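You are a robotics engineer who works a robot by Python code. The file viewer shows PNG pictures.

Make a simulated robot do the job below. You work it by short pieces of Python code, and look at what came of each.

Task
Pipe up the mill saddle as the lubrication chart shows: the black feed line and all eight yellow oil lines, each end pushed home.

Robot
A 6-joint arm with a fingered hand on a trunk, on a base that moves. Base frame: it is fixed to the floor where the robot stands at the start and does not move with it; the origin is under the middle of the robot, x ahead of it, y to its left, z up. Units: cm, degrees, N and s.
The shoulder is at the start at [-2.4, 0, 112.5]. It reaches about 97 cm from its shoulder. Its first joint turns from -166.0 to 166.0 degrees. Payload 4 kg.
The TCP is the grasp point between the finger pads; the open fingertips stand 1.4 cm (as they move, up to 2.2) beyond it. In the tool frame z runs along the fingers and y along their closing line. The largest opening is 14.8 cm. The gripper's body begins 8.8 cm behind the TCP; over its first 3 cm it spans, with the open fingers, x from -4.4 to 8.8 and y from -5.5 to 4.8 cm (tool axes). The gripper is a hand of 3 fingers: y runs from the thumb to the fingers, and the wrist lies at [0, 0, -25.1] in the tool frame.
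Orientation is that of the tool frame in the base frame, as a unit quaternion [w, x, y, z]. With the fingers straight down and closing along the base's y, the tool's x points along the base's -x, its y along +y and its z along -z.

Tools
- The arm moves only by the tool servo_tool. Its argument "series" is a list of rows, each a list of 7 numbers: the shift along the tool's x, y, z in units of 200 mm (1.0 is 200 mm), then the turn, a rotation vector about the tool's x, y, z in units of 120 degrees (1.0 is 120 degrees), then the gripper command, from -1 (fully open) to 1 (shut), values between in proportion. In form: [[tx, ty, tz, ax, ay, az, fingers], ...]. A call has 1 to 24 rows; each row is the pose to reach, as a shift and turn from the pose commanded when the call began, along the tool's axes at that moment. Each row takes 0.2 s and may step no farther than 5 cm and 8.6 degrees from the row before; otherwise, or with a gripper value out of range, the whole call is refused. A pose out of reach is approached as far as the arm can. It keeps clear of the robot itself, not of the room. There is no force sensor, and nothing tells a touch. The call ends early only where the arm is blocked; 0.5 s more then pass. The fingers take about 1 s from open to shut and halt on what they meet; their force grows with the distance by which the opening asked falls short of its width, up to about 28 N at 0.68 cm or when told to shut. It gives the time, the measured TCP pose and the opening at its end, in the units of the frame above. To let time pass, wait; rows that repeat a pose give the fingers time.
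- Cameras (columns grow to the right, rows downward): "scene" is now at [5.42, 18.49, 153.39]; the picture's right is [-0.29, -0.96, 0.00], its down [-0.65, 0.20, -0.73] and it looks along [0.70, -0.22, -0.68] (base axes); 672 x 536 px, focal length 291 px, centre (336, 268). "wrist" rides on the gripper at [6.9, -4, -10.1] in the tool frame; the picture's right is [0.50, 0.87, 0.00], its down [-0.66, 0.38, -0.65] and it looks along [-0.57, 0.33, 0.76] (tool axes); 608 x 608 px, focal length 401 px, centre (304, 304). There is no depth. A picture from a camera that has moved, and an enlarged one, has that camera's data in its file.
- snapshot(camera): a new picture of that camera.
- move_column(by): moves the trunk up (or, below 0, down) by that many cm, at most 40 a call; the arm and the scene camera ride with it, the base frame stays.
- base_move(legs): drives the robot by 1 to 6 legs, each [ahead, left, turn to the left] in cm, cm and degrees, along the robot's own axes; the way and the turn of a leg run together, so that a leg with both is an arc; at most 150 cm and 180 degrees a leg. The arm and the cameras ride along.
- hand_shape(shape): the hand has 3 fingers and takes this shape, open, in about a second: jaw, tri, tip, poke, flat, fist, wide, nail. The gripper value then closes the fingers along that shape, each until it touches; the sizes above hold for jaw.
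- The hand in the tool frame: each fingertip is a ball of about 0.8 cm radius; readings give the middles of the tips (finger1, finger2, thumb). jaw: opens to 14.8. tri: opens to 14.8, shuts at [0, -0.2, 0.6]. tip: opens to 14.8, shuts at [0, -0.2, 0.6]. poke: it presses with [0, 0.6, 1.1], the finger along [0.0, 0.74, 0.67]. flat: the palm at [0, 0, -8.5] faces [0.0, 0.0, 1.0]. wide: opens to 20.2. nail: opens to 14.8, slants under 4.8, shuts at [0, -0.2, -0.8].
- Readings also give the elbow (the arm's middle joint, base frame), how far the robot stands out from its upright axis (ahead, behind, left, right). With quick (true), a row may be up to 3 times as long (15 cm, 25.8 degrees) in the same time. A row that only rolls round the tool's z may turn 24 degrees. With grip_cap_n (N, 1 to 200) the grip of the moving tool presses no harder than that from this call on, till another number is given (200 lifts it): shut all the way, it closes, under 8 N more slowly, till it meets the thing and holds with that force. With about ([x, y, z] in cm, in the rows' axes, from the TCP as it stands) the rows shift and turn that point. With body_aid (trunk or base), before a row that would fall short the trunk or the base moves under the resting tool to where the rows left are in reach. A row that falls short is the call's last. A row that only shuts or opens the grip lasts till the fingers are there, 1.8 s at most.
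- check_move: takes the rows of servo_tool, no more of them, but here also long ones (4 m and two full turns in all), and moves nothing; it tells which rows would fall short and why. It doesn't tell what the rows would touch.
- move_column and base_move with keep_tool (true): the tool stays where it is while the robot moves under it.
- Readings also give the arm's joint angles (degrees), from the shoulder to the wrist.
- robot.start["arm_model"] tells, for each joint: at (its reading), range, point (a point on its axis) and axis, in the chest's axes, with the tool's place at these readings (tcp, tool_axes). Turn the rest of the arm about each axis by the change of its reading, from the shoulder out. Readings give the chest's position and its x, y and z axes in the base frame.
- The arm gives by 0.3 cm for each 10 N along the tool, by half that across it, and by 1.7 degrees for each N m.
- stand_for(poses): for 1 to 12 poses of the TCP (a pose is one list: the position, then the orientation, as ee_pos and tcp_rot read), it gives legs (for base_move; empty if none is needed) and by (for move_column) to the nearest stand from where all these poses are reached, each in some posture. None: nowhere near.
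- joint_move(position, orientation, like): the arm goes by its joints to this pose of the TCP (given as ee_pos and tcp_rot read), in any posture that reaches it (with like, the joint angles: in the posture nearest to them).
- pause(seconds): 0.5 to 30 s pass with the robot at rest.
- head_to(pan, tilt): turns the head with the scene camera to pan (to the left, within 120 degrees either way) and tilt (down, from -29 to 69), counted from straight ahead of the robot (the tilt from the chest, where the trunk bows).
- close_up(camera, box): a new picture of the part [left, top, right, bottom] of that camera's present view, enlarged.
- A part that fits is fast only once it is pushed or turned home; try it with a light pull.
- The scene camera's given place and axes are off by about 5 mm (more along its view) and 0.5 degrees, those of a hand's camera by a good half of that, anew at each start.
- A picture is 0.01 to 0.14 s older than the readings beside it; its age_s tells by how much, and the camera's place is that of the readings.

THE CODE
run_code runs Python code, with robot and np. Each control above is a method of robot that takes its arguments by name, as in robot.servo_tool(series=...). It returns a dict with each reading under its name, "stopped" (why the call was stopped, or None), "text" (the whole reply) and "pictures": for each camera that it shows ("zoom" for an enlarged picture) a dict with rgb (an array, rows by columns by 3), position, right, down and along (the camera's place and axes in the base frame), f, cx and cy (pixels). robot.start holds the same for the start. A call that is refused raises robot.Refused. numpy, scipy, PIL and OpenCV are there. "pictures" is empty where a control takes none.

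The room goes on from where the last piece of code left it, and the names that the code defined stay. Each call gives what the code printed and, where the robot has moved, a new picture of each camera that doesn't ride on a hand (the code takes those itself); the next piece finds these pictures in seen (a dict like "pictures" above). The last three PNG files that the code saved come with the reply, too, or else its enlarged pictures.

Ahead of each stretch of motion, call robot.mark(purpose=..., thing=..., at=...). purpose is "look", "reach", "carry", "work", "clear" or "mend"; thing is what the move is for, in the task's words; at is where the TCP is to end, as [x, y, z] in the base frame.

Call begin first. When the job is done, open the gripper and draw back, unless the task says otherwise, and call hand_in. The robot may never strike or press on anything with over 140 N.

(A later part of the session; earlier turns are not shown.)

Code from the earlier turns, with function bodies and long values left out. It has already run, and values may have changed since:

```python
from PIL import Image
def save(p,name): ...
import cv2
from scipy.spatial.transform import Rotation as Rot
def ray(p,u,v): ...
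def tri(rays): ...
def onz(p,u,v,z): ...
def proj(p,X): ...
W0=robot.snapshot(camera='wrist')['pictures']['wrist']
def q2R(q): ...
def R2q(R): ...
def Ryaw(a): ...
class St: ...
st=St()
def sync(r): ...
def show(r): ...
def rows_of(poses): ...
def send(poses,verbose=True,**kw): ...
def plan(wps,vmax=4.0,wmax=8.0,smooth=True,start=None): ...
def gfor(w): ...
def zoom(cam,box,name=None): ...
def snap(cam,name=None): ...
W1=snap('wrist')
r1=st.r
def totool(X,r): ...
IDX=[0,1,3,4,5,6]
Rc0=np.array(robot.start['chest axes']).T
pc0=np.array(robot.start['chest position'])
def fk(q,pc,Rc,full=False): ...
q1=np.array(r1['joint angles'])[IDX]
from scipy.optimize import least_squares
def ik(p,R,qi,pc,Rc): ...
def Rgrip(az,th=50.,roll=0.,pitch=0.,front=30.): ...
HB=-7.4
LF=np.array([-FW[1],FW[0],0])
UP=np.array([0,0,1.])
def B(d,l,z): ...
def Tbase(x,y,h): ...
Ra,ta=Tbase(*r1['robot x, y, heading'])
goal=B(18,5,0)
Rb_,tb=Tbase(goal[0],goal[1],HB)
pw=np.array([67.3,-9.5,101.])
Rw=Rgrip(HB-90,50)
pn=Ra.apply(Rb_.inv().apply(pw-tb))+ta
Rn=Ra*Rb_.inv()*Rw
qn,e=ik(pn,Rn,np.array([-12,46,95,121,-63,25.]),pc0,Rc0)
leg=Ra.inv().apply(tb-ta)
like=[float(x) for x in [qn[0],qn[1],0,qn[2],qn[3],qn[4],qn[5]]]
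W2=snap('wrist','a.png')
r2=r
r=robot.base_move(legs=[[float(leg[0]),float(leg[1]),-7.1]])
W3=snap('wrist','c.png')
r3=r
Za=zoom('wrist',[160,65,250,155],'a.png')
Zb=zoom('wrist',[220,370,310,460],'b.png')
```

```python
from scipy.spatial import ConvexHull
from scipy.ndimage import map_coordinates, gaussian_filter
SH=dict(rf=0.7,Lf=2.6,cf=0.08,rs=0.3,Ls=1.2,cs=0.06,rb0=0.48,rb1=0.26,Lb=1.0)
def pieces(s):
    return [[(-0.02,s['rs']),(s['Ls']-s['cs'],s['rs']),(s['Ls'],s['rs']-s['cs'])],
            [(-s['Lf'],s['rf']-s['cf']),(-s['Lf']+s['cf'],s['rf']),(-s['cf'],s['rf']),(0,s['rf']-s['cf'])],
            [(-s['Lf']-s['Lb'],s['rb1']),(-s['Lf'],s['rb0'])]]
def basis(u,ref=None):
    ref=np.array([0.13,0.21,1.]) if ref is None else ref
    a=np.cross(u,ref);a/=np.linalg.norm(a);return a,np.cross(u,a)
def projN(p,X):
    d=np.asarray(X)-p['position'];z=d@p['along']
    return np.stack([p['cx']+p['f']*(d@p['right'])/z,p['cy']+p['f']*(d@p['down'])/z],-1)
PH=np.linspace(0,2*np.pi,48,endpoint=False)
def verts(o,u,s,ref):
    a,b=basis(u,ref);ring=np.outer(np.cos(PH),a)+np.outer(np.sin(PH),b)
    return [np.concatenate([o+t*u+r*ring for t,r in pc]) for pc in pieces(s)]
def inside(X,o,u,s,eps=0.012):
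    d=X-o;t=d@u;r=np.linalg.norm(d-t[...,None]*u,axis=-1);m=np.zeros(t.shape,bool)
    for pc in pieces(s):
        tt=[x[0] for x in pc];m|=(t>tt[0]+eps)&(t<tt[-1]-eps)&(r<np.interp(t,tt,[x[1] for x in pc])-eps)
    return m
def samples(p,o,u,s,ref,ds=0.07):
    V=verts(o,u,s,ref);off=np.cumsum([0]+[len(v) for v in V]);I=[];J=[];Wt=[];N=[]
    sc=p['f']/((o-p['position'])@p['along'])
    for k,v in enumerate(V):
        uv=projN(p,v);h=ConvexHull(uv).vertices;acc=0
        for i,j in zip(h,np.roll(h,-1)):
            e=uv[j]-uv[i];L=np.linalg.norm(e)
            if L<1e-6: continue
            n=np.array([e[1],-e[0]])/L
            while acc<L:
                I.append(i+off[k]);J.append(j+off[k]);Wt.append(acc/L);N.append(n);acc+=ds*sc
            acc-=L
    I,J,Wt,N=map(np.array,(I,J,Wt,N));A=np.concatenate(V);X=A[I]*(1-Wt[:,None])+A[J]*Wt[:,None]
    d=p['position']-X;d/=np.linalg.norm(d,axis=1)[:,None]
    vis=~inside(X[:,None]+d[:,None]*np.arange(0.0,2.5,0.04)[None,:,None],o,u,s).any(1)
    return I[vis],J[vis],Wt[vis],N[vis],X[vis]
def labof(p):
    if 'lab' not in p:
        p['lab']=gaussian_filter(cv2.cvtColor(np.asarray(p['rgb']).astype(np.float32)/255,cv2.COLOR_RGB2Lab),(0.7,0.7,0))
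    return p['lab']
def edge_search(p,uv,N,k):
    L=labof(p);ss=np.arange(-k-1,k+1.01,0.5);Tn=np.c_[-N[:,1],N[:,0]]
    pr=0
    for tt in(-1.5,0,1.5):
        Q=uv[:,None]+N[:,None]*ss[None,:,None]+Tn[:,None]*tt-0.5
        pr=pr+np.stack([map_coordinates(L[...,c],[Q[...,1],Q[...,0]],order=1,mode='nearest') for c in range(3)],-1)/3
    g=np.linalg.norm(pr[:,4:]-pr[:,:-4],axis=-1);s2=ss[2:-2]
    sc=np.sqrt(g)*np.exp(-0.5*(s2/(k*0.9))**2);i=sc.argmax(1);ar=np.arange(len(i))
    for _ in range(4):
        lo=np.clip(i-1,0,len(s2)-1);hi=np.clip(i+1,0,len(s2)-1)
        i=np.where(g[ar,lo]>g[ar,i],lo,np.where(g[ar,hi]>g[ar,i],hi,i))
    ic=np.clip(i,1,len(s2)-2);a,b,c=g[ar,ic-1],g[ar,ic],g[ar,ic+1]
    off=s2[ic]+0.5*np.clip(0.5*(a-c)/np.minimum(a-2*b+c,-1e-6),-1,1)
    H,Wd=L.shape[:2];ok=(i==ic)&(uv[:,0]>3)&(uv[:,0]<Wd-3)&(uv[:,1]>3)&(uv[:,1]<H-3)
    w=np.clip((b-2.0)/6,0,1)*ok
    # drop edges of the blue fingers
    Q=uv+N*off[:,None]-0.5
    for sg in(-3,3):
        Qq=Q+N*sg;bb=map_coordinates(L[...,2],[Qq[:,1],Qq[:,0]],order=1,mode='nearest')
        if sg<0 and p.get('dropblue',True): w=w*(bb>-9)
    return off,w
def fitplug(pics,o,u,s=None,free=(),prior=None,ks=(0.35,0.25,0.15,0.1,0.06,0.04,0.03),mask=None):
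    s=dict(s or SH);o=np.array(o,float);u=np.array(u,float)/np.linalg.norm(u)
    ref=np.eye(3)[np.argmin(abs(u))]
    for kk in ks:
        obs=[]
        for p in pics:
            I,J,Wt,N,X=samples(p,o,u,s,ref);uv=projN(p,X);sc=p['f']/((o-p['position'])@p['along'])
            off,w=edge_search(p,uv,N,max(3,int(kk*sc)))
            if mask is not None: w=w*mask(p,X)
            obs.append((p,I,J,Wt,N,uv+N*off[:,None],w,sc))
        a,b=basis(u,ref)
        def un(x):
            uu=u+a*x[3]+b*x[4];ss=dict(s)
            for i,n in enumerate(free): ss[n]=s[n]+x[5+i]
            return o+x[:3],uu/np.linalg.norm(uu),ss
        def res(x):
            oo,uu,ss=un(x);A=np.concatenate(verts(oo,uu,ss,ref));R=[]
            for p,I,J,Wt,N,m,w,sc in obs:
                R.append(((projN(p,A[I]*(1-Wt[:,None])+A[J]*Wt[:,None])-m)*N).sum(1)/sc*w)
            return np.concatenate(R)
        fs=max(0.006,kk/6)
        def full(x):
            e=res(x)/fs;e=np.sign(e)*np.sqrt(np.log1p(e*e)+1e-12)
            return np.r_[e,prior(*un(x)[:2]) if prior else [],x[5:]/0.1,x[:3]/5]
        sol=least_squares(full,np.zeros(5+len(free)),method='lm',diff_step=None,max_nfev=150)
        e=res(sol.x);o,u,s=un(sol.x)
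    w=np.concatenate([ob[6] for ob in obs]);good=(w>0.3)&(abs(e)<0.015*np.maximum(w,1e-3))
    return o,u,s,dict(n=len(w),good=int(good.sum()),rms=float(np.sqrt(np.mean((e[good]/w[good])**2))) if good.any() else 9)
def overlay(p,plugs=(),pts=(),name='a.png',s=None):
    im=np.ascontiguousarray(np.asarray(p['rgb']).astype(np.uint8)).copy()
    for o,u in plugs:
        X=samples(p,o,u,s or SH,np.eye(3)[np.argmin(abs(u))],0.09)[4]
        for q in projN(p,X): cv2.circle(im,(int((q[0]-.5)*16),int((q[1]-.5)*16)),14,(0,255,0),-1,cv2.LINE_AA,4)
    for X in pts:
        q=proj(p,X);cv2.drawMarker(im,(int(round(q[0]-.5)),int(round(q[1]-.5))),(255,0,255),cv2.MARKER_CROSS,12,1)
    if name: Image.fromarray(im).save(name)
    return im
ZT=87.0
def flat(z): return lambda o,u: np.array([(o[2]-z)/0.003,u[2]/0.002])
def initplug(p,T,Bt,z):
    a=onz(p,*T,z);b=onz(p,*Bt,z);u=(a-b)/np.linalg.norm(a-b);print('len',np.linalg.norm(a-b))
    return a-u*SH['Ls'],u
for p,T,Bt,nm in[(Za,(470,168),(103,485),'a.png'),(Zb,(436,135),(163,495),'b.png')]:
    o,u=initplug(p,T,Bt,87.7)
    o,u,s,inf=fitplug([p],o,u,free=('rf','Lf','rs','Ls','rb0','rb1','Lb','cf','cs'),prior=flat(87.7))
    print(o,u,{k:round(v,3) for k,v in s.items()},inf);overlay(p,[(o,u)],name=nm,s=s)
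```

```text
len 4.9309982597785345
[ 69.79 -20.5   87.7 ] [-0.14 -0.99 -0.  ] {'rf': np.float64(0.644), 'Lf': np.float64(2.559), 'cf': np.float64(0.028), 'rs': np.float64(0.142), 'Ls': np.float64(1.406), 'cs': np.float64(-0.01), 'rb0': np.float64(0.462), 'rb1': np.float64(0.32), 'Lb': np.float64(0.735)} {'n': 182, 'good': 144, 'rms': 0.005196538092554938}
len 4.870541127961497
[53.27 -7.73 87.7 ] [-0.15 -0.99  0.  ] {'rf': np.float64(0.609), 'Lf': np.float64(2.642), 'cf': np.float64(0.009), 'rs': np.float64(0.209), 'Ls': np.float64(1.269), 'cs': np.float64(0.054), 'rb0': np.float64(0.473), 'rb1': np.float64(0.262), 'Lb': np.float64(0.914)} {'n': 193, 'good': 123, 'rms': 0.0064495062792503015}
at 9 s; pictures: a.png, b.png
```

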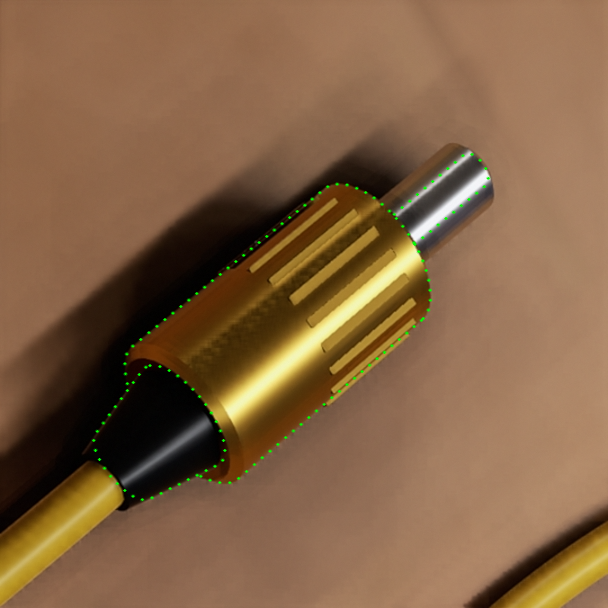

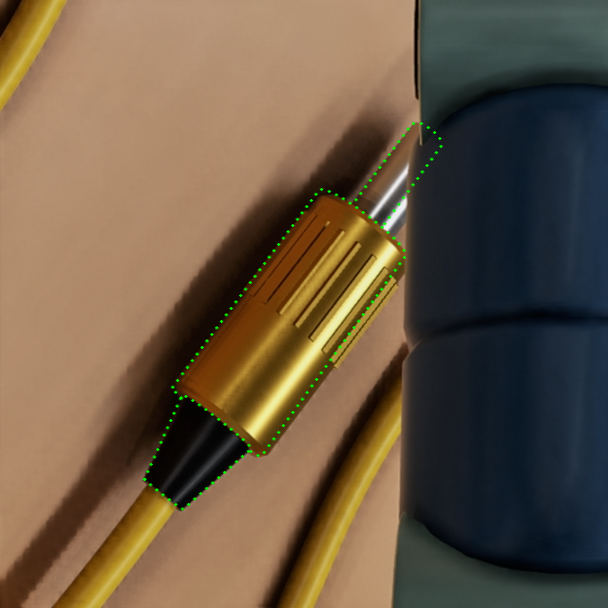

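```python
import time
def labof(p):
    if 'lab2' not in p:
        L=cv2.cvtColor(np.asarray(p['rgb']).astype(np.float32)/255,cv2.COLOR_RGB2Lab)
        L[...,0]=np.where(L[...,0]>55,55+(L[...,0]-55)*0.35,L[...,0])
        p['lab2']=gaussian_filter(L,(0.7,0.7,0))
    return p['lab2']
SH=dict(rf=0.65,Lf=2.6,cf=0.08,rs=0.28,Ls=1.25,cs=0.05,rb0=0.47,rb1=0.26,Lb=0.95)
for p,T,Bt,nm in[(Za,(470,168),(103,485),'a.png')]:
    o,u=initplug(p,T,Bt,87.7)
    o,u,s,inf=fitplug([p],o,u,free=('rf','Lf','rs','Ls','rb0','rb1','Lb','cf','cs'),prior=flat(87.7),ks=(0.08,0.06,0.04,0.03,0.03))
    print(o,u,{k:round(float(v),3) for k,v in s.items()},inf);overlay(p,[(o,u)],name=nm,s=s)
def crop(p,c,half,size=300):
    k=size/(2*half);M=np.array([[k,0,-(c[0]-half)*k+0.5*k-0.5],[0,k,-(c[1]-half)*k+0.5*k-0.5]])
    q=dict(rgb=cv2.warpAffine(np.asarray(p['rgb']).astype(np.uint8),M,(size,size),flags=cv2.INTER_CUBIC),f=p['f']*k,cx=(p['cx']-c[0]+half)*k,cy=(p['cy']-c[1]+half)*k)
    for n in('position','right','down','along'): q[n]=np.array(p[n],float)
    return q
# same ends in several views
ends={'L3R':[(W2,(140,180),(66,222)),(W3,(283,390),(244,443))],
      'L1R':[(W1,(177,137),(203,76)),(W2,(346,171),(308,202)),(W3,(405,316),(382,352))],
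      'L4R':[(W1,(296,259),(324,219)),(W3,(379,175),(352,208))],
      'L2R':[(W1,(149,356),(162,328)),(W3,(490,127),(473,152))],
      'L5R':[(W1,(181,427),(196,406)),(W3,(514,4),(500,23))]}
for n,v in ends.items():
    T,e1=tri([ray(p,*a) for p,a,b in v]);Bt,e2=tri([ray(p,*b) for p,a,b in v]);print(n,T,Bt,np.round(e1,2),np.round(e2,2),np.linalg.norm(T-Bt))
```

```text
len 4.9309982597785345
[ 69.8 -20.5  87.7] [-0.13 -0.99 -0.  ] {'rf': 0.641, 'Lf': 2.556, 'cf': 0.02, 'rs': 0.283, 'Ls': 1.326, 'cs': 0.021, 'rb0': 0.459, 'rb1': 0.311, 'Lb': 0.801} {'n': 188, 'good': 153, 'rms': 0.006308616969684033}
L3R [53.49 -8.68 87.98] [54.38 -4.2  88.26] [0.22 0.22] [0.07 0.07] 4.584829442576695
L1R [ 44.45 -21.42  88.37] [ 45.27 -16.79  88.46] [0.18 0.05 0.17] [0.19 0.05 0.23] 4.707387136401819
L4R [ 56.51 -28.02  88.32] [ 57.2  -23.47  88.38] [0.16 0.16] [0.3 0.3] 4.5964083415150485
L2R [ 46.22 -46.36  88.35] [ 46.82 -41.58  88.29] [0.11 0.11] [0.19 0.19] 4.817204885896598
L5R [ 52.4  -59.42  88.21] [ 53.27 -53.86  88.53] [0.1 0.1] [0.37 0.37] 5.638203625188192
at 9 s; pictures: a.png
```

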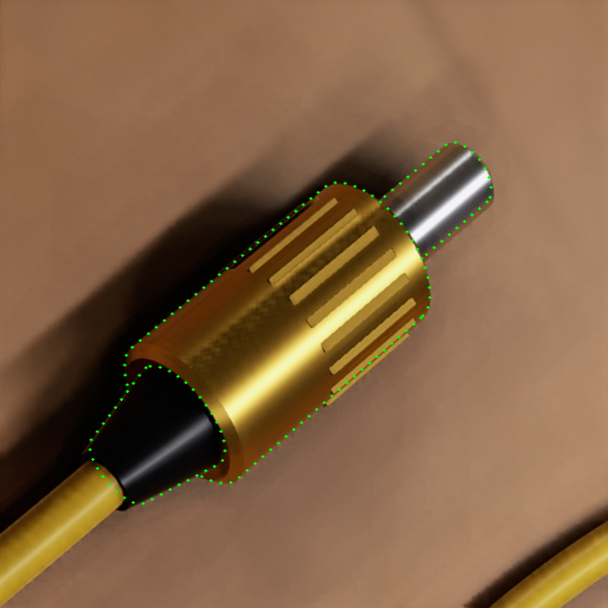

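```python
Zf=zoom('wrist',[190,170,420,400])
def montage(ims,name,cols=2):
    h=max(i.shape[0] for i in ims);w=max(i.shape[1] for i in ims);rows=(len(ims)+cols-1)//cols
    M=np.zeros((rows*h,cols*w,3),np.uint8)
    for k,i in enumerate(ims): M[(k//cols)*h:(k//cols)*h+i.shape[0],(k%cols)*w:(k%cols)*w+i.shape[1]]=i
    Image.fromarray(M).save(name)
CAM0=np.array([6.9,-4,-10.1]);
_al=np.array([-0.567,0.327,0.756]);_al/=np.linalg.norm(_al);_ri=np.array([0.5,0.866,0]);_ri-=_al*(_ri@_al);_ri/=np.linalg.norm(_ri);_dn=np.cross(_al,_ri)
RC0=np.c_[_ri,_dn,_al]
for p,r in[(W0,robot.start),(W1,r1),(W2,r2),(W3,r3)]:
    Rt=q2R(r['tcp_rot']);print(totool(p['position'],r),np.round(Rt.inv().apply(p['along']),4).tolist(),np.round(Rt.inv().apply(p['right']),4).tolist())
def intool(p,c=CAM0,RC=RC0):
    q=dict(p);q['position']=np.array(c);q['right'],q['down'],q['along']=RC.T;return q
def tips_nom(R,z=0.6): return np.array([[R*0.866,R/2,z],[-R*0.866,R/2,z],[0,-R,z]])
def circ(p,c,r):
    d=c-p['position'];D=np.linalg.norm(d);d/=D;a,b=basis(d)
    return c-d*r*r/D+r*np.sqrt(1-r*r/D/D)*(np.outer(np.cos(PH),a)+np.outer(np.sin(PH),b))
def drawpts(p,X,col=(0,255,0),im=None):
    im=np.ascontiguousarray(np.asarray(p['rgb']).astype(np.uint8)).copy() if im is None else im
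    for q in projN(p,X): cv2.circle(im,(int((q[0]-.5)*16),int((q[1]-.5)*16)),14,col,-1,cv2.LINE_AA,4)
    return im
p=intool(Zf);Image.fromarray(drawpts(p,np.concatenate([circ(p,c,0.8) for c in tips_nom(2.35)]))).save('a.png')
p=intool(W0);Image.fromarray(drawpts(p,np.concatenate([circ(p,c,0.8) for c in tips_nom(8.2)]))).save('b.png')
```

```text
[  6.69  -3.99 -10.27] [-0.5665, 0.3265, 0.7566] [0.5012, 0.8654, 0.0018]
[  6.96  -4.06 -10.22] [-0.5662, 0.3283, 0.7561] [0.5003, 0.8659, -0.0014]
[  7.04  -4.03 -10.11] [-0.569, 0.3264, 0.7549] [0.5006, 0.8656, 0.0031]
[  6.97  -3.99 -10.28] [-0.5651, 0.3265, 0.7577] [0.5001, 0.8661, -0.0002]
at 9 s; pictures: a.png, b.png
```

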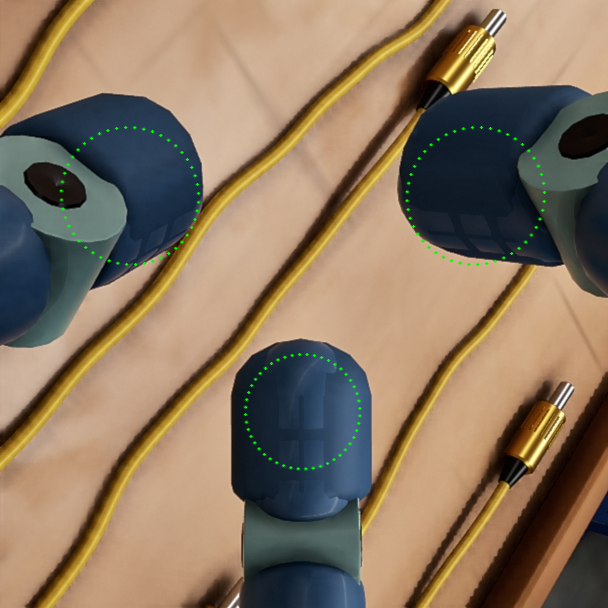

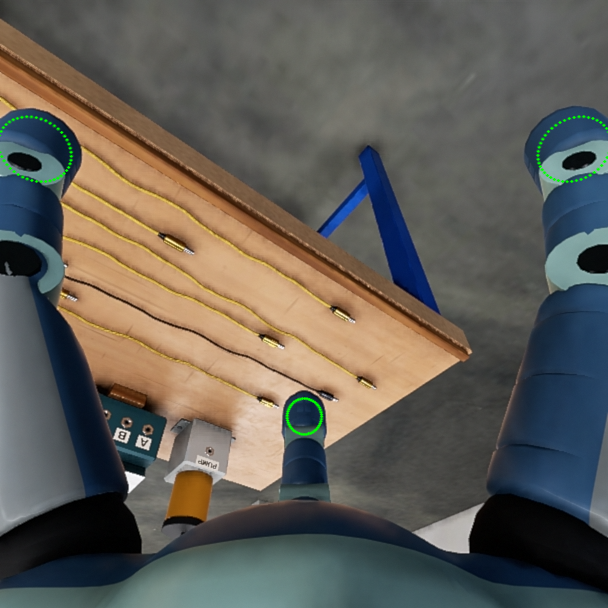

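```python
SH=dict(rf=0.625,Lf=2.5,cf=0.06,rs=0.28,Ls=1.27,cs=0.04,rb0=0.46,rb1=0.27,Lb=0.92)
ZA=88.3
def TB(o,u,s=None):
    s=s or SH;return o+u*s['Ls'],o-u*(s['Lf']+s['Lb'])
picks={'W0':(W0,{'L1L':((356,322),(330,306)),'L3L':((377,389),(356,374)),'BkL':((338,401),(317,391)),'L8L':((279,406),(255,397)),'L4L':((284,347),(259,335)),'L2L':((194,253),(158,234))}),
'W1':(W1,{'L1R':((177,139),(203,76)),'L4R':((296,259),(324,219)),'L2R':((149,356),(162,328)),'L5R':((181,427),(196,406)),'L7R':((251,434),(268,417)),'BkR':((478,142),(528,79))}),
'W2':(W2,{'L3R':((148,177),(66,222)),'L1R':((346,171),(308,202))}),
'W3':(W3,{'L3R':((284,390),(244,443)),'L1R':((405,316),(382,352)),'L4R':((379,175),(352,208)),'L2R':((490,127),(473,152)),'L5R':((514,4),(500,23)),'L8R':((229.5,90),(175,137))})}
OBS=[];ims=[]
for vn,(p,dd) in picks.items():
    for n,(T,Bt) in dd.items():
        c=(np.array(T)+Bt)/2;L=np.linalg.norm(np.array(T)-Bt);q=crop(p,c,L*0.7+3,200)
        a=onz(p,*T,ZA);b=onz(p,*Bt,ZA);u=(a-b)/np.linalg.norm(a-b);o=(a+b)/2+u*((SH['Lf']+SH['Lb']-SH['Ls'])/2)
        o,u,_,inf=fitplug([q],o,u,prior=flat(ZA),ks=(0.2,0.12,0.1))
        ims.append(overlay(q,[(o,u)],name=None));T3,B3=TB(o,u)
        OBS.append((vn,n,proj(p,T3),proj(p,B3)));print(vn,n,o,u,inf['good'],inf['n'])
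montage(ims,'a.png',5)
```

```text
W0 L1L [53.9  39.05 88.3 ] [ 0.13  0.99 -0.  ] 37 176
W0 L3L [64.96 51.11 88.3 ] [ 0.19  0.98 -0.  ] 31 170
W0 BkL [71.28 47.35 88.3 ] [ 0.14  0.99 -0.  ] 45 176
W0 L8L [78.34 39.27 88.3 ] [ 0.1   0.99 -0.  ] 31 180
W0 L4L [64.03 32.76 88.3 ] [ 0.11  0.99 -0.  ] 42 180
W0 L2L [54.36 14.59 88.3 ] [0.11 0.99 0.  ] 52 193
W1 L1R [ 44.59 -20.04  88.3 ] [-0.17 -0.98  0.  ] 74 196
W1 L4R [ 56.59 -26.57  88.3 ] [-0.13 -0.99  0.  ] 90 181
W1 L2R [ 46.3  -44.76  88.3 ] [-0.14 -0.99 -0.  ] 75 162
W1 L5R [ 52.51 -57.55  88.3 ] [-0.19 -0.98  0.  ] 38 157
W1 L7R [ 61.83 -56.05  88.3 ] [-0.14 -0.99  0.  ] 30 159
W1 BkR [ 64.98 -11.87  88.3 ] [-0.11 -0.99  0.  ] 107 217
W2 L3R [53.68 -7.52 88.3 ] [-0.21 -0.98  0.  ] 93 198
W2 L1R [ 44.63 -20.18  88.3 ] [-0.16 -0.99  0.  ] 68 171
W3 L3R [53.75 -7.65 88.3 ] [-0.18 -0.98  0.  ] 83 191
W3 L1R [ 44.58 -20.35  88.3 ] [-0.14 -0.99  0.  ] 87 179
W3 L4R [ 56.61 -27.09  88.3 ] [-0.19 -0.98 -0.  ] 31 172
W3 L2R [ 46.3 -45.1  88.3] [-0.14 -0.99 -0.  ] 45 169
W3 L5R [ 52.51 -58.07  88.3 ] [-0.18 -0.98 -0.  ] 29 163
W3 L8R [ 69.92 -20.14  88.3 ] [-0.14 -0.99  0.  ] 83 183
at 9 s; pictures: a.png
```

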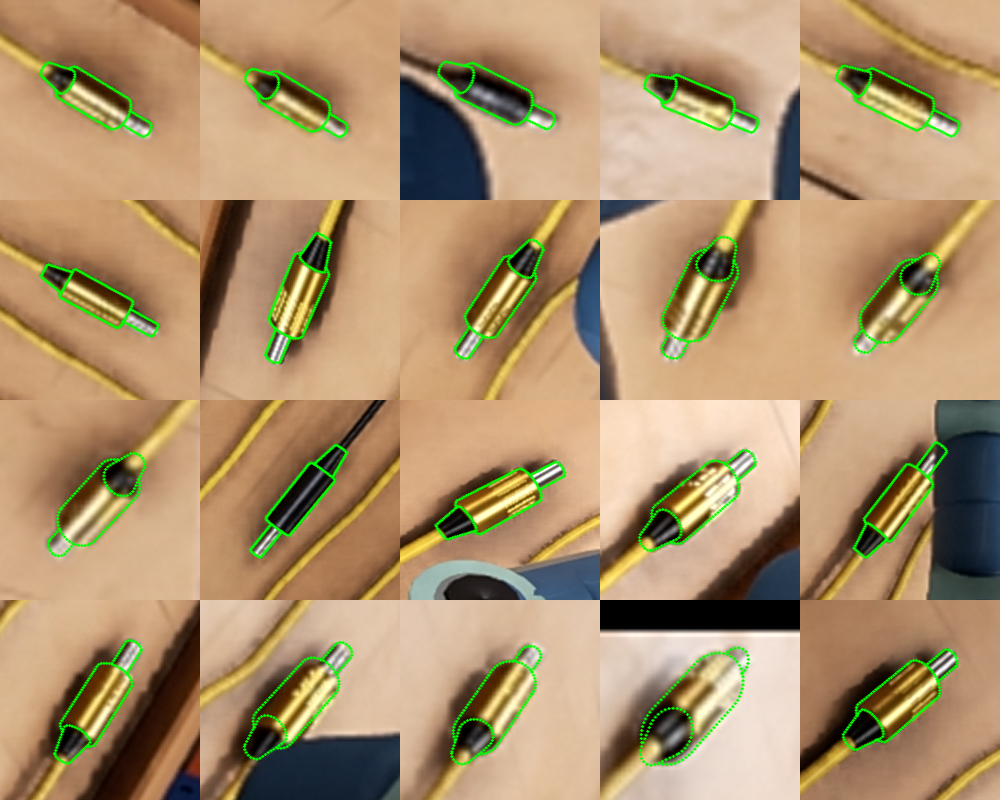

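```python
def tcp_from(p):
    Rc=np.c_[p['right'],p['down'],p['along']];R=Rot.from_matrix(Rc@RC0.T);return np.array(p['position'])-R.apply(CAM0),R
def fkr(r): return fk(np.array(r['joint angles'])[IDX],np.array(r['chest position']),np.array(r['chest axes']).T)
for p,r in[(W0,robot.start),(W1,r1),(W2,r2),(W3,r3)]: print(tcp_from(p)[0],np.array(r['ee_pos']),fkr(r)[0])
print('cmd W1',tcp_from(W0)[0]+np.array([22.49,-33.85,-12.77]),'cmd W2',pn)
st.p,st.R=tcp_from(W3)
FR=np.array([np.cos(np.pi/6),np.sin(np.pi/6),0]);PINCH=-0.85*FR+[0,0,0.6];TH=52.
def azof(u): return np.degrees(np.arctan2(u[1],u[0]))
def grasp_pose(o,u,back=2.0,dz=0.2,th=None):
    R=Rgrip(azof(u),th or TH);return np.array(o)-np.array(u)*back+[0,0,dz]-R.apply(PINCH),R
o=np.array([65.0,-12.1,ZA]);u=np.array([-0.11,-0.994,0])
pg,Rg=grasp_pose(o,u)
robot.mark(purpose='reach',thing='black feed line, right end',at=pg.tolist())
r=send(plan([(pg+[0,0,2.5],Rg,gfor(2.7))],vmax=3))
W4=snap('wrist');print(tcp_from(W4)[0]-st.p)
overlay(W4,[(o,u)],name='a.png')
def zoomat(cam,P,X,halfcm,name=None):
    c=proj(P,X);h=halfcm*P['f']/((np.array(X)-P['position'])@P['along']);H,Wd=np.asarray(P['rgb']).shape[:2]
    hx=h*Wd/H;hx=min(hx,Wd/2);h=min(h,H/2);c=[np.clip(c[0],hx,Wd-hx),np.clip(c[1],h,H-h)]
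    return zoom(cam,[c[0]-hx,c[1]-h,c[0]+hx,c[1]+h],name)
Z4=zoomat('wrist',W4,o-u*1.1,3.5,'b.png')
zoomat('scene',snap('scene'),o-u*2,8,'c.png');
```

```text
[ 29.71  17.85 120.93] [ 29.51  17.85 120.77] [ 29.67  17.88 120.79]
[ 52.23 -15.88 108.32] [ 52.26 -15.95 108.2 ] [ 52.37 -15.88 108.26]
[ 50.1   -5.62 101.08] [ 50.01  -5.59 101.  ] [ 50.15  -5.67 101.01]
[ 67.22 -10.28 101.17] [ 67.16 -10.34 101.  ] [ 67.25 -10.27 100.94]
cmd W1 [ 52.2  -16.   108.16] cmd W2 [ 50.1   -5.69 101.  ]
t 10.3 pos [65.22, -10.02, 91.94] w 2.71 tips [[1.74, 1.04, 0.6], [-1.81, 1.09, 0.56], [0.05, -2.18, 0.57]] j [-15.4, 41.1, 0.0, 99.1, 122.2, -67.0, 26.2] stop None
  err [ 0.01  0.14 -0.1 ] [ 0.19 -0.1  -0.25]
[-0.04 -0.04 -0.12]
at 10 s; pictures: scene, a.png, b.png, c.png
```

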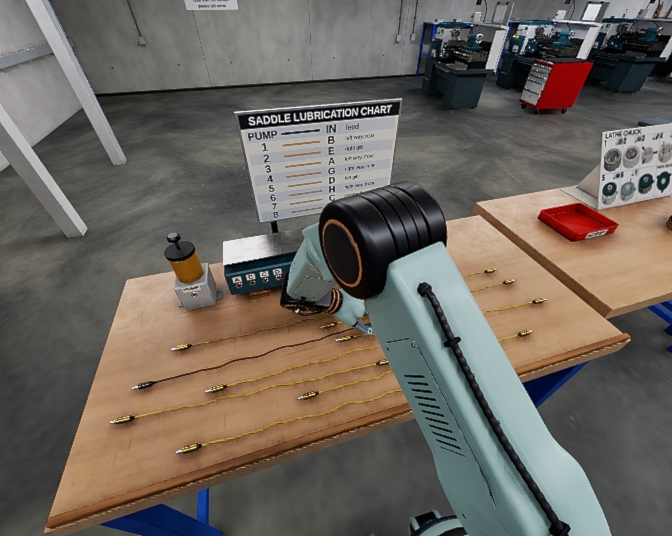

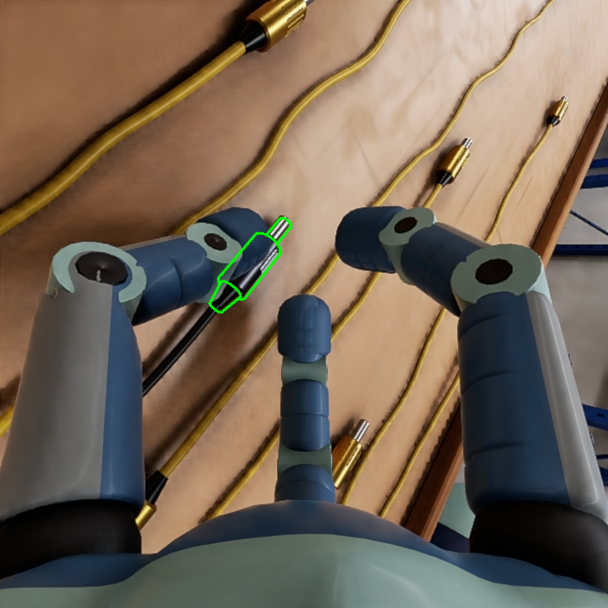

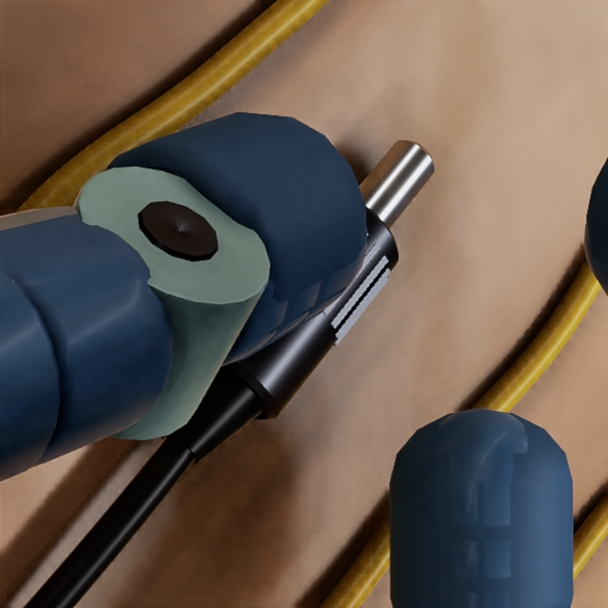

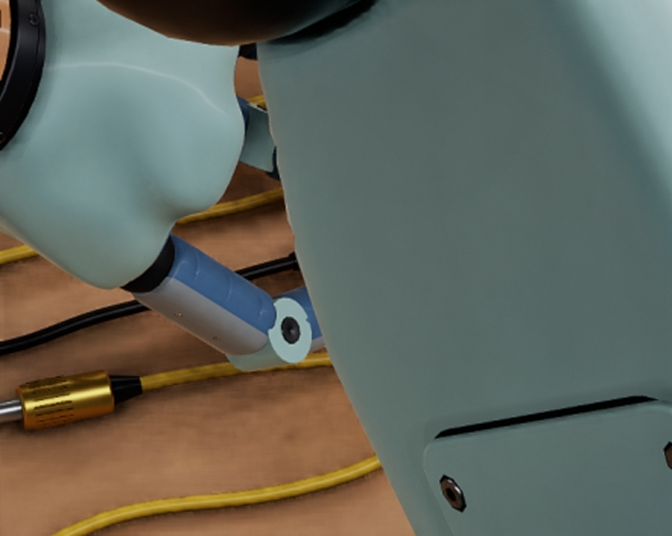

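```python
st.p=st.p+np.array([-0.02,0.03,-0.11])
def posed(P,p=None,R=None):
    p=st.p if p is None else p;R=st.R if R is None else R
    q={k:v for k,v in P.items()};q['position']=p+R.apply(CAM0);q['right'],q['down'],q['along']=(R.as_matrix()@RC0).T;return q
Z4p=posed(Z4)
T=onz(Z4p,416,155,ZA-0.05);Bt=onz(Z4p,176,452,ZA-0.05);print(T,Bt,np.linalg.norm(T-Bt))
u=(T-Bt)/np.linalg.norm(T-Bt);o=T-u*SH['Ls'];print(o,u)
u=np.array([-0.12,-0.993,0])
o[2]=ZA;pg,Rg=grasp_pose(o,u,dz=0.13)
robot.mark(purpose='reach',thing='black feed line, right end',at=pg.tolist())
r=send(plan([(pg,Rg,st.g)],vmax=1.5))
W5=snap('wrist');print(tcp_from(W5)[0]-st.p,fkr(r)[0]-st.p)
Z5=zoom('wrist',[200,150,400,350],'a.png')
r=send([(pg,Rg,1.0)])
Z6=zoom('wrist',[200,150,400,350],'b.png')
```

```text
[ 64.95 -13.44  88.25] [65.42 -8.68 88.25] 4.785709085222832
[ 65.08 -12.17  88.25] [-0.1 -1.   0. ]
t 11.6 pos [65.48, -10.16, 90.06] w 2.66 tips [[1.74, 1.04, 0.6], [-1.7, 1.26, 0.61], [0.06, -1.81, 0.41]] j [-15.2, 43.9, 0.0, 97.8, 121.6, -66.2, 28.0] stop None
  err [0.17 0.08 0.59] [ 0.25 -0.45 -0.25]
[ 0.19 -0.08  0.59] [0.14 0.11 0.37]
t 12.3 pos [65.42, -10.08, 89.66] w 1.14 tips [[1.14, 0.69, 0.62], [-1.15, 0.91, 0.73], [-0.05, -1.17, 0.5]] j [-15.2, 44.1, 0.0, 97.6, 121.7, -66.2, 28.0] stop None
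  err [0.11 0.16 0.19] [ 0.2  -0.26 -0.23]
at 13 s; pictures: scene, a.png, b.png
```

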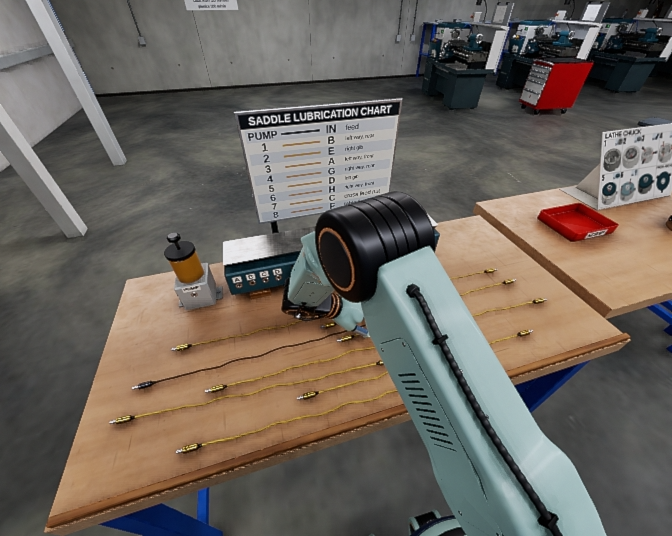

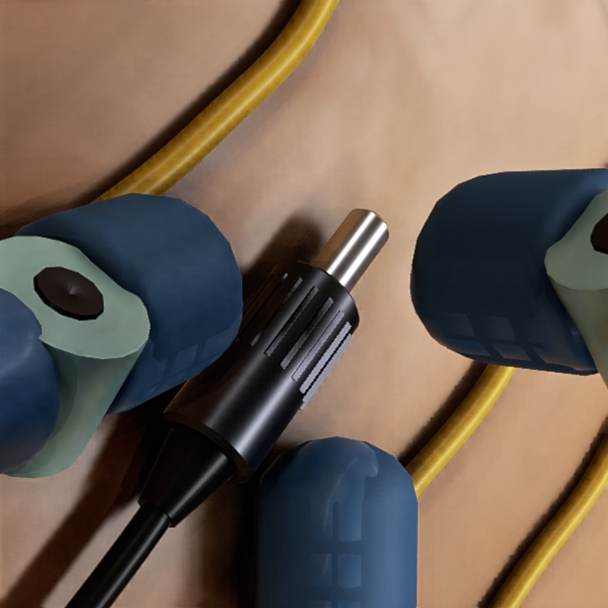

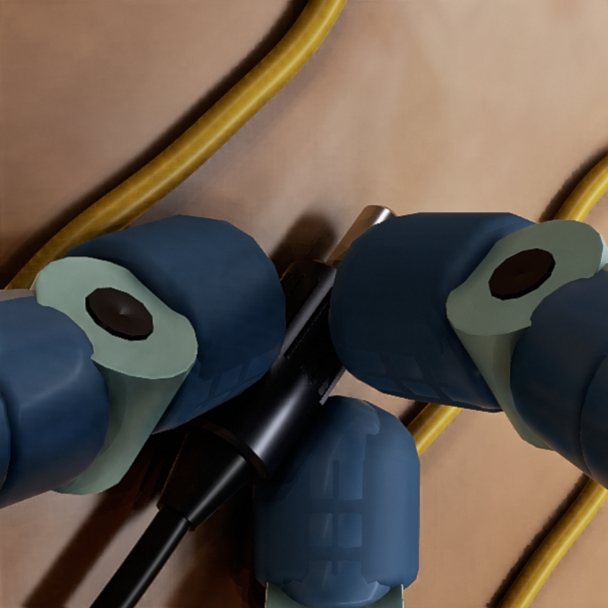

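```python
print(r['text'])
Z5t=intool(Z5);Z6t=intool(Z6)
uT=st.R.inv().apply(u);upT=st.R.inv().apply(UP)
def init2(p,T,Bt,uT):
    o1,d1=ray(p,*T);o2,d2=ray(p,*Bt);L=SH['Ls']+SH['Lf']+SH['Lb']
    x=np.linalg.lstsq(np.c_[d1,-d2],L*uT,rcond=None)[0];a=o1+d1*x[0];b=o2+d2*x[1];uu=(a-b)/np.linalg.norm(a-b)
    return a-uu*SH['Ls'],uu
o5,u5=init2(Z5t,(372,222),(152,516),uT);print(o5,u5,uT)
for p in (Z5t,Z6t): p['dropblue']=False
o5,u5,s5,inf=fitplug([Z5t],o5,u5,prior=lambda o,u:np.array([u@upT/0.005]),ks=(0.08,0.06,0.04,0.03),free=('rf','rs','Ls','Lb','rb0','rb1','cf'))
print(o5,u5,inf,{k:round(float(v),3) for k,v in s5.items()});overlay(Z5t,[(o5,u5)],name='a.png',s=s5)
def rel(X,o,u,up):
    l=np.cross(up,u);l/=np.linalg.norm(l);w=np.cross(u,l);d=np.array(X)-o;return np.c_[d@u,d@l,d@w]
print(rel([[1.74,1.04,.6],[-1.7,1.26,.61],[0.06,-1.81,.41]],o5,u5,upT))
print('world z of axis',(st.p+[0,0,.5]+st.R.apply(o5)))
o6,u6=init2(Z6t,(378,214),(172,520),uT)
print(o6,u6);overlay(Z6t,[(o6,u6)],name='b.png')
print(rel(r['fingertips'],o6,u6,upT))
snap('wrist','c.png');
```

```text
t: 12.3
ee_pos: [65.42, -10.08, 89.66]
tcp_rot: [0.39, 0.749, -0.498, 0.196]
width: 1.14
shape: jaw
fingertips: [[1.14, 0.69, 0.62], [-1.15, 0.91, 0.73], [-0.05, -1.17, 0.5]]
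joint angles: [-15.2, 44.1, 0.0, 97.6, 121.7, -66.2, 28.0]
elbow: [47.05, 5.09, 133.12]
joints allow a turn about the tool's z of: [140.0, -200.0]
trunk travel left (down, up): [-27.5, 4.2]
robot x, y, heading: [18.4, 1.33, -7.1]
stands out: [57.9, 27.8, 35.5, 26.0]
chest position: [12.8, 2.05, 112.91]
chest axes: [[0.9841, -0.1191, -0.1319], [0.1202, 0.9928, -0.0002], [0.131, -0.0157, 0.9913]]
head pan, tilt: [-17.1, 42.7]
[ 0.04 -0.02  2.22] [0.53 0.3  0.79] [0.53 0.31 0.79]
[-0.02  0.01  2.3 ] [0.54 0.3  0.79] {'n': 182, 'good': 92, 'rms': 0.0037982783401429624} {'rf': 0.591, 'Lf': 2.5, 'cf': 0.022, 'rs': 0.288, 'Ls': 1.245, 'cs': 0.04, 'rb0': 0.46, 'rb1': 0.266, 'Lb': 0.924}
[[-0.09 -0.01  2.66]
 [-1.86 -1.91  0.39]
 [-1.99  1.63  0.51]]
world z of axis [ 65.08 -12.03  88.54]
[0.2  0.02 2.15] [0.53 0.26 0.81]
[[-0.55 -0.09  1.83]
 [-1.63 -1.38  0.26]
 [-1.76  0.98  0.33]]
at 13 s; pictures: a.png, b.png, c.png
```

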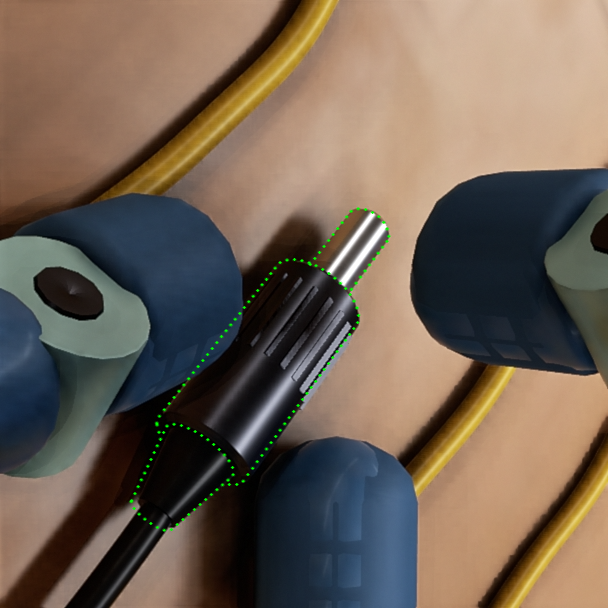

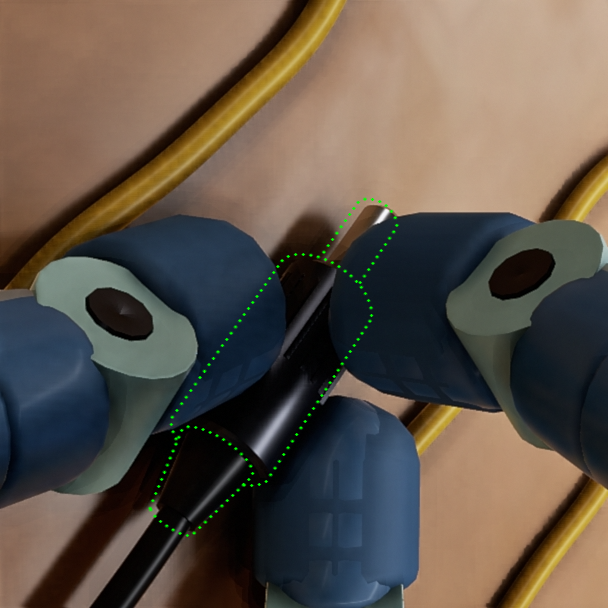

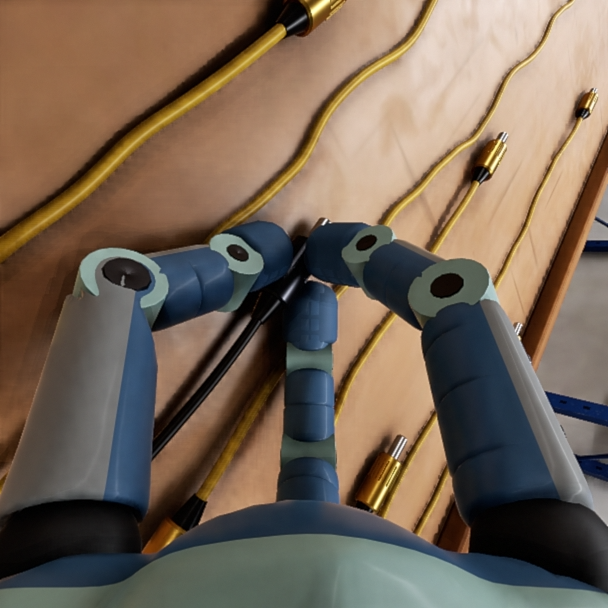

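```python
SH=dict(rf=0.6,Lf=2.55,cf=0.04,rs=0.29,Ls=1.27,cs=0.04,rb0=0.465,rb1=0.27,Lb=0.94)
ZT=87.7
DIRS=np.array([[0.866,0.5,0],[-0.866,0.5,0],[0,-1,0]])
def hand_balls(R):
    k=(R-1.17)/1.18
    ch=[(R+0.16,0.82,0.96),(2.55+0.79*k,-1.0,0.98),(4.78+0.54*k,-3.56-0.17*k,1.2),(3.8,-9.5,1.1)]
    out=[]
    for d in DIRS:
        for (a,b) in zip(ch[:-1],ch[1:]):
            for s in np.linspace(0,1,6):
                r_,z_,rad=np.array(a)*(1-s)+np.array(b)*s
                if 0<s<1: rad=min(rad,1.0)
                out.append(np.r_[d*r_+[0,0,z_],rad])
    return np.array(out)
def plug_balls(o,u):
    return np.array([np.r_[o+u*t,r_] for t,r_ in [(1.0,.3),(.5,.3),(-.3,.62),(-.8,.6),(-1.3,.6),(-1.8,.6),(-2.25,.62),(-2.8,.42),(-3.3,.3)]])
def clearance(p,R,Rf,balls):
    h=hand_balls(Rf);X=p+R.apply(h[:,:3]);D=np.linalg.norm(X[:,None]-balls[None,:,:3],axis=-1)-h[:,3:4]-balls[None,:,3]
    i=np.unravel_index(D.argmin(),D.shape);return round(float(D.min()),2),int(i[0])
TH=57.
def grasp_pose(o,u,back=2.2,pre=0.1,th=None):
    R=Rgrip(azof(u),th or TH);c=np.array(o)-np.array(u)*back;c[2]=ZT+0.96-pre
    return c-R.apply(-0.875*FR+[0,0,0.82]),R
Z6p=posed(Z6,st.p+[0.1,0.1,0.2]);T=onz(Z6p,378,214,ZA);Bt=onz(Z6p,172,520,ZA);print(T,Bt,np.linalg.norm(T-Bt))
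W6p=posed(snap('wrist'),st.p+[0.1,0.1,0.2]);print('L5L boot end',onz(W6p,200,499,ZA),'L3R tip',onz(W6p,401,437,ZA))
L5b=onz(W6p,200,499,ZA);L5L=(L5b+LF*(SH['Lf']+SH['Lb']),LF)
u=np.array([-0.125,-0.992,0]);o=(T+Bt)/2+u*((SH['Lf']+SH['Lb']-SH['Ls'])/2);print(o,(T-Bt)/np.linalg.norm(T-Bt))
for th in (52,55,57,60):
    pg,Rg=grasp_pose(o,u,th=th);h=hand_balls(1.35);X=pg+Rg.apply(h[:,:3])
    print(th,pg,[clearance(pg,Rg,Rf,plug_balls(*L5L)) for Rf in(2.1,1.35)],'front',((X-o)@u+h[:,3]).max(),'knuckle over bench',(X[:,2]-h[:,3]-ZT)[[23,29]])
```

```text
[ 65.07 -13.31  88.3 ] [65.33 -8.62 88.3 ] 4.699143292616493
L5L boot end [63.63 -3.   88.3 ] L3R tip [53.88 -8.86 88.3 ]
[ 65.06 -12.07  88.3 ] [-0.06 -1.    0.  ]
52 [65.35 -9.78 89.75] [(1.88, 29), (1.88, 29)] front 0.22878802267060194 knuckle over bench [0.64 1.15]
55 [65.36 -9.71 89.75] [(1.72, 29), (1.72, 29)] front 0.1284322117711355 knuckle over bench [0.55 0.91]
57 [65.36 -9.67 89.74] [(1.6, 31), (1.58, 31)] front 0.05942820352603384 knuckle over bench [0.49 0.75]
60 [65.37 -9.61 89.73] [(1.37, 31), (1.34, 31)] front -0.04701785583024298 knuckle over bench [0.39 0.52]
at 13 s; pictures: none, as the robot has not moved
```

```python
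u=np.array([-0.09,-0.996,0])
pg,Rg=grasp_pose(o,u,back=2.25)
robot.mark(purpose='reach',thing='black feed line, right end',at=pg.tolist())
p_=st.p.copy();R_=st.R
r=send([(p_+[0,0,0.5],R_,gfor(2.6)),(p_+[0,0,0.65],R_,gfor(2.6)),(pg+[0,0,0.35],Rg,gfor(2.6))])
def errs(r,P): return np.mean([np.array(r['ee_pos']),tcp_from(P)[0],fkr(r)[0]],0)-st.p
Z7=zoom('wrist',[200,150,400,350]);e=errs(r,Z7);print('err',e)
Z7p=posed(Z7);Z7p['dropblue']=False
o7,u7,_,inf=fitplug([Z7p],o,u,prior=flat(ZA),ks=(0.25,0.15,0.08,0.05,0.03));print(o7,u7,inf);overlay(Z7p,[(o7,u7)],name='a.png')
o8,u8,_,inf=fitplug([Z7p],o7,u7,prior=lambda o,u:np.array([u[2]/0.003]),ks=(0.05,0.03));print(o8,u8,inf)
```

```text
t 13.7 pos [65.22, -9.69, 90.06] w 2.68 tips [[1.79, 1.05, 0.58], [-1.65, 1.18, 0.55], [-0.02, -2.11, 0.49]] j [-17.2, 45.6, 0.0, 98.1, 118.1, -70.0, 31.0] stop None
  err [-0.06 -0.08 -0.03] [ 0.08 -0.29 -0.08]
err [-0.05 -0.07  0.03]
[ 65.03 -12.11  88.3 ] [-0.1  -0.99 -0.  ] {'n': 181, 'good': 90, 'rms': 0.0059692524019789766}
[ 65.04 -12.1   88.32] [-0.1  -0.99 -0.  ] {'n': 181, 'good': 90, 'rms': 0.005523758613504271}
at 14 s; pictures: scene, a.png
```

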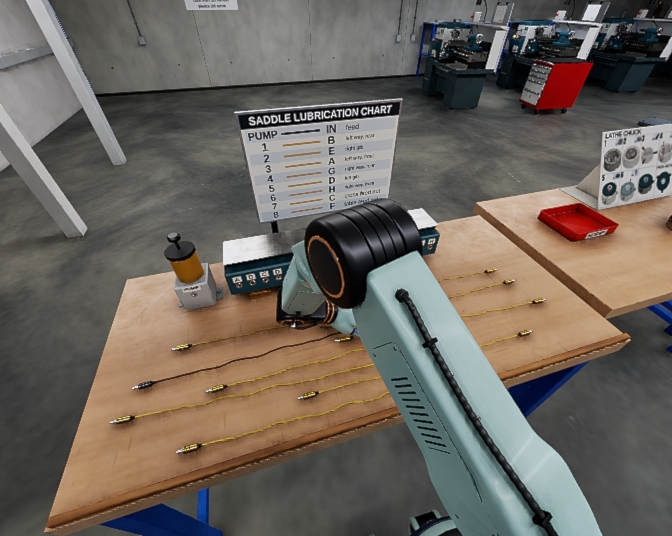

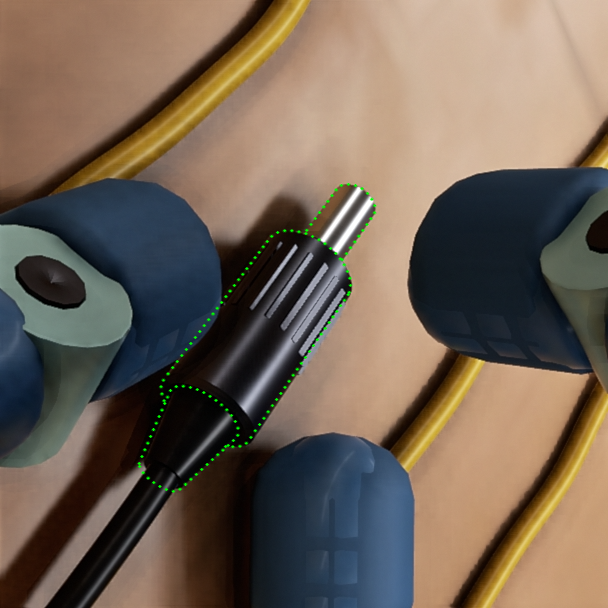

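```python
pg,Rg=grasp_pose(o7,u7,back=2.25);print(pg-st.p)
r=send([(pg+[0,0,0.12],Rg,gfor(2.1)),(pg,Rg,gfor(1.6)),(pg,Rg,1.0)])
Z8=zoom('wrist',[200,150,400,350],'a.png')
robot.mark(purpose='carry',thing='black feed line to port IN',at=B(79,14.6,95).tolist())
r=send([(pg+[0,0,z],Rg,1.0) for z in(0.6,1.8,3.3,4.5,5)])
Z9=zoom('wrist',[200,150,400,350],'b.png');snap('wrist','c.png');
```

```text
[-0.01 -0.05 -0.35]
t 15.1 pos [65.03, -9.75, 89.71] w 1.2 tips [[0.77, 0.4, 0.55], [-0.82, 0.81, 0.58], [0.02, -1.64, 0.37]] j [-17.3, 46.3, 0.0, 97.5, 118.4, -70.4, 31.2] stop None
  err [-0.24 -0.09 -0.03] [-0.13 -0.18 -0.03]
t 16.8 pos [65.23, -9.57, 94.74] w 0.01 tips [[0.45, 0.24, 0.73], [-0.6, 0.38, 0.83], [0.05, -0.83, 0.66]] j [-17.5, 40.3, 0.0, 98.8, 120.0, -72.8, 26.9] stop None
  err [-0.04  0.09 -0.  ] [-0.08 -0.09 -0.08]
at 17 s; pictures: scene, a.png, b.png, c.png
```

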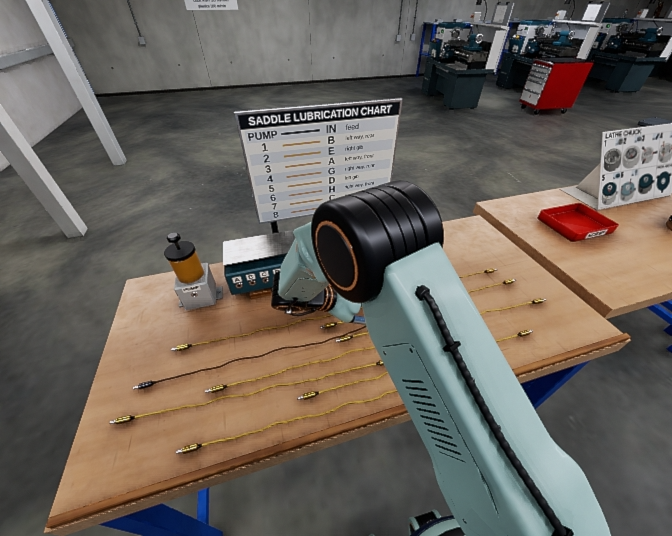

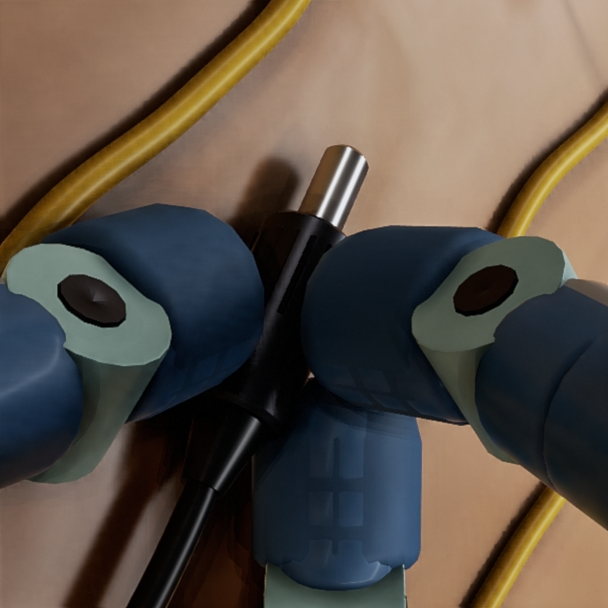

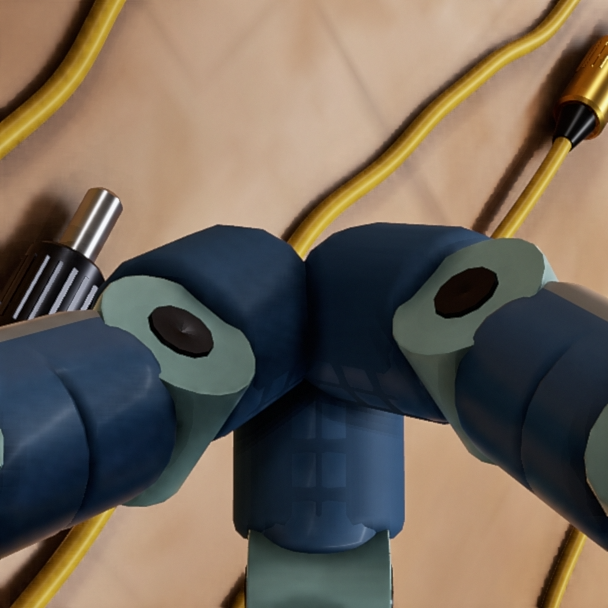

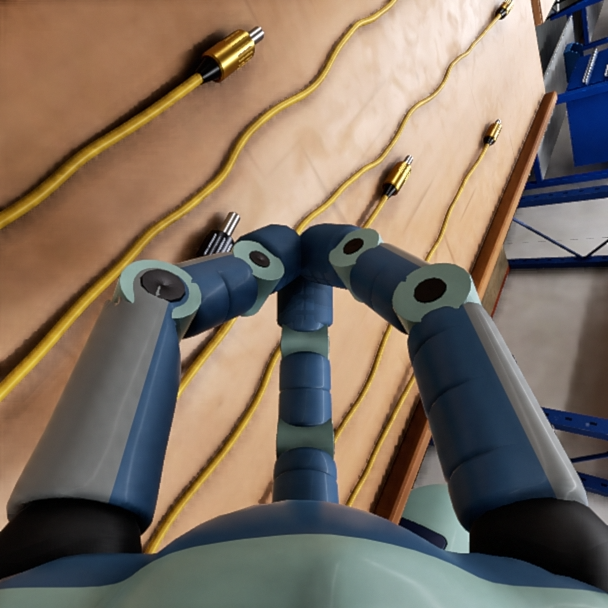

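```python
pclosed=pg+[-0.1,-0.05,0.0]
Z8p=posed(Z8,pg,Rg);Z8p['dropblue']=True
o8,u8=initplug(Z8p,(347,158),(197,485),ZA)
o8,u8,_,inf=fitplug([Z8p],o8,u8,prior=lambda o,u:np.array([(o[2]-ZA)/0.03,u[2]/0.02]),ks=(0.08,0.05,0.03));print(o8,u8,azof(u8),inf,'before',o7,azof(u7))
def spheres(tips):
    t=np.array(tips,float);return t+DIRS*0.16+[0,0,0.22]
tp=[[0.77,0.4,0.55],[-0.82,0.81,0.58],[0.02,-1.64,0.37]]
X=pg+Rg.apply(spheres(tp));print(rel(X,o8,u8,UP),X[:,2]-ZT);print(rel(X,o7,u7,UP))
im=overlay(Z8p,[(o8,u8)],name=None);im=drawpts(Z8p,np.concatenate([circ(Z8p,c,0.96) for c in X]),(255,0,0),im);Image.fromarray(im).save('a.png')
X=Z7p['position']+Rg.apply(spheres(tips_nom(2.13,0.57))-CAM0);print(rel(X,o7,u7,UP))
Image.fromarray(drawpts(Z7p,np.concatenate([circ(Z7p,c,0.96) for c in X]),(255,0,0))).save('b.png')
W9p=posed(snap('wrist'));print(onz(posed(Z9),104,198,ZA)); 
zoomat('scene',snap('scene'),B(66,10,88),16,'c.png');
```

```text
len 4.659375768070748
[ 65.44 -12.12  88.33] [ 0.09 -1.   -0.02] -84.86721856845104 {'n': 183, 'good': 54, 'rms': 0.004584707546615709} before [ 65.03 -12.11  88.3 ] -95.7967376950334
[[-1.3  -0.13  1.83]
 [-2.26 -1.26  0.61]
 [-2.16  1.59  0.31]] [2.48 1.28 0.98]
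[[-1.26  0.04  1.88]
 [-2.   -1.25  0.68]
 [-2.45  1.57  0.38]]
[[-0.68 -0.07  3.28]
 [-2.55 -2.05  0.4 ]
 [-2.55  1.92  0.4 ]]
[ 65.58 -13.46  88.3 ]
at 17 s; pictures: a.png, b.png, c.png
```

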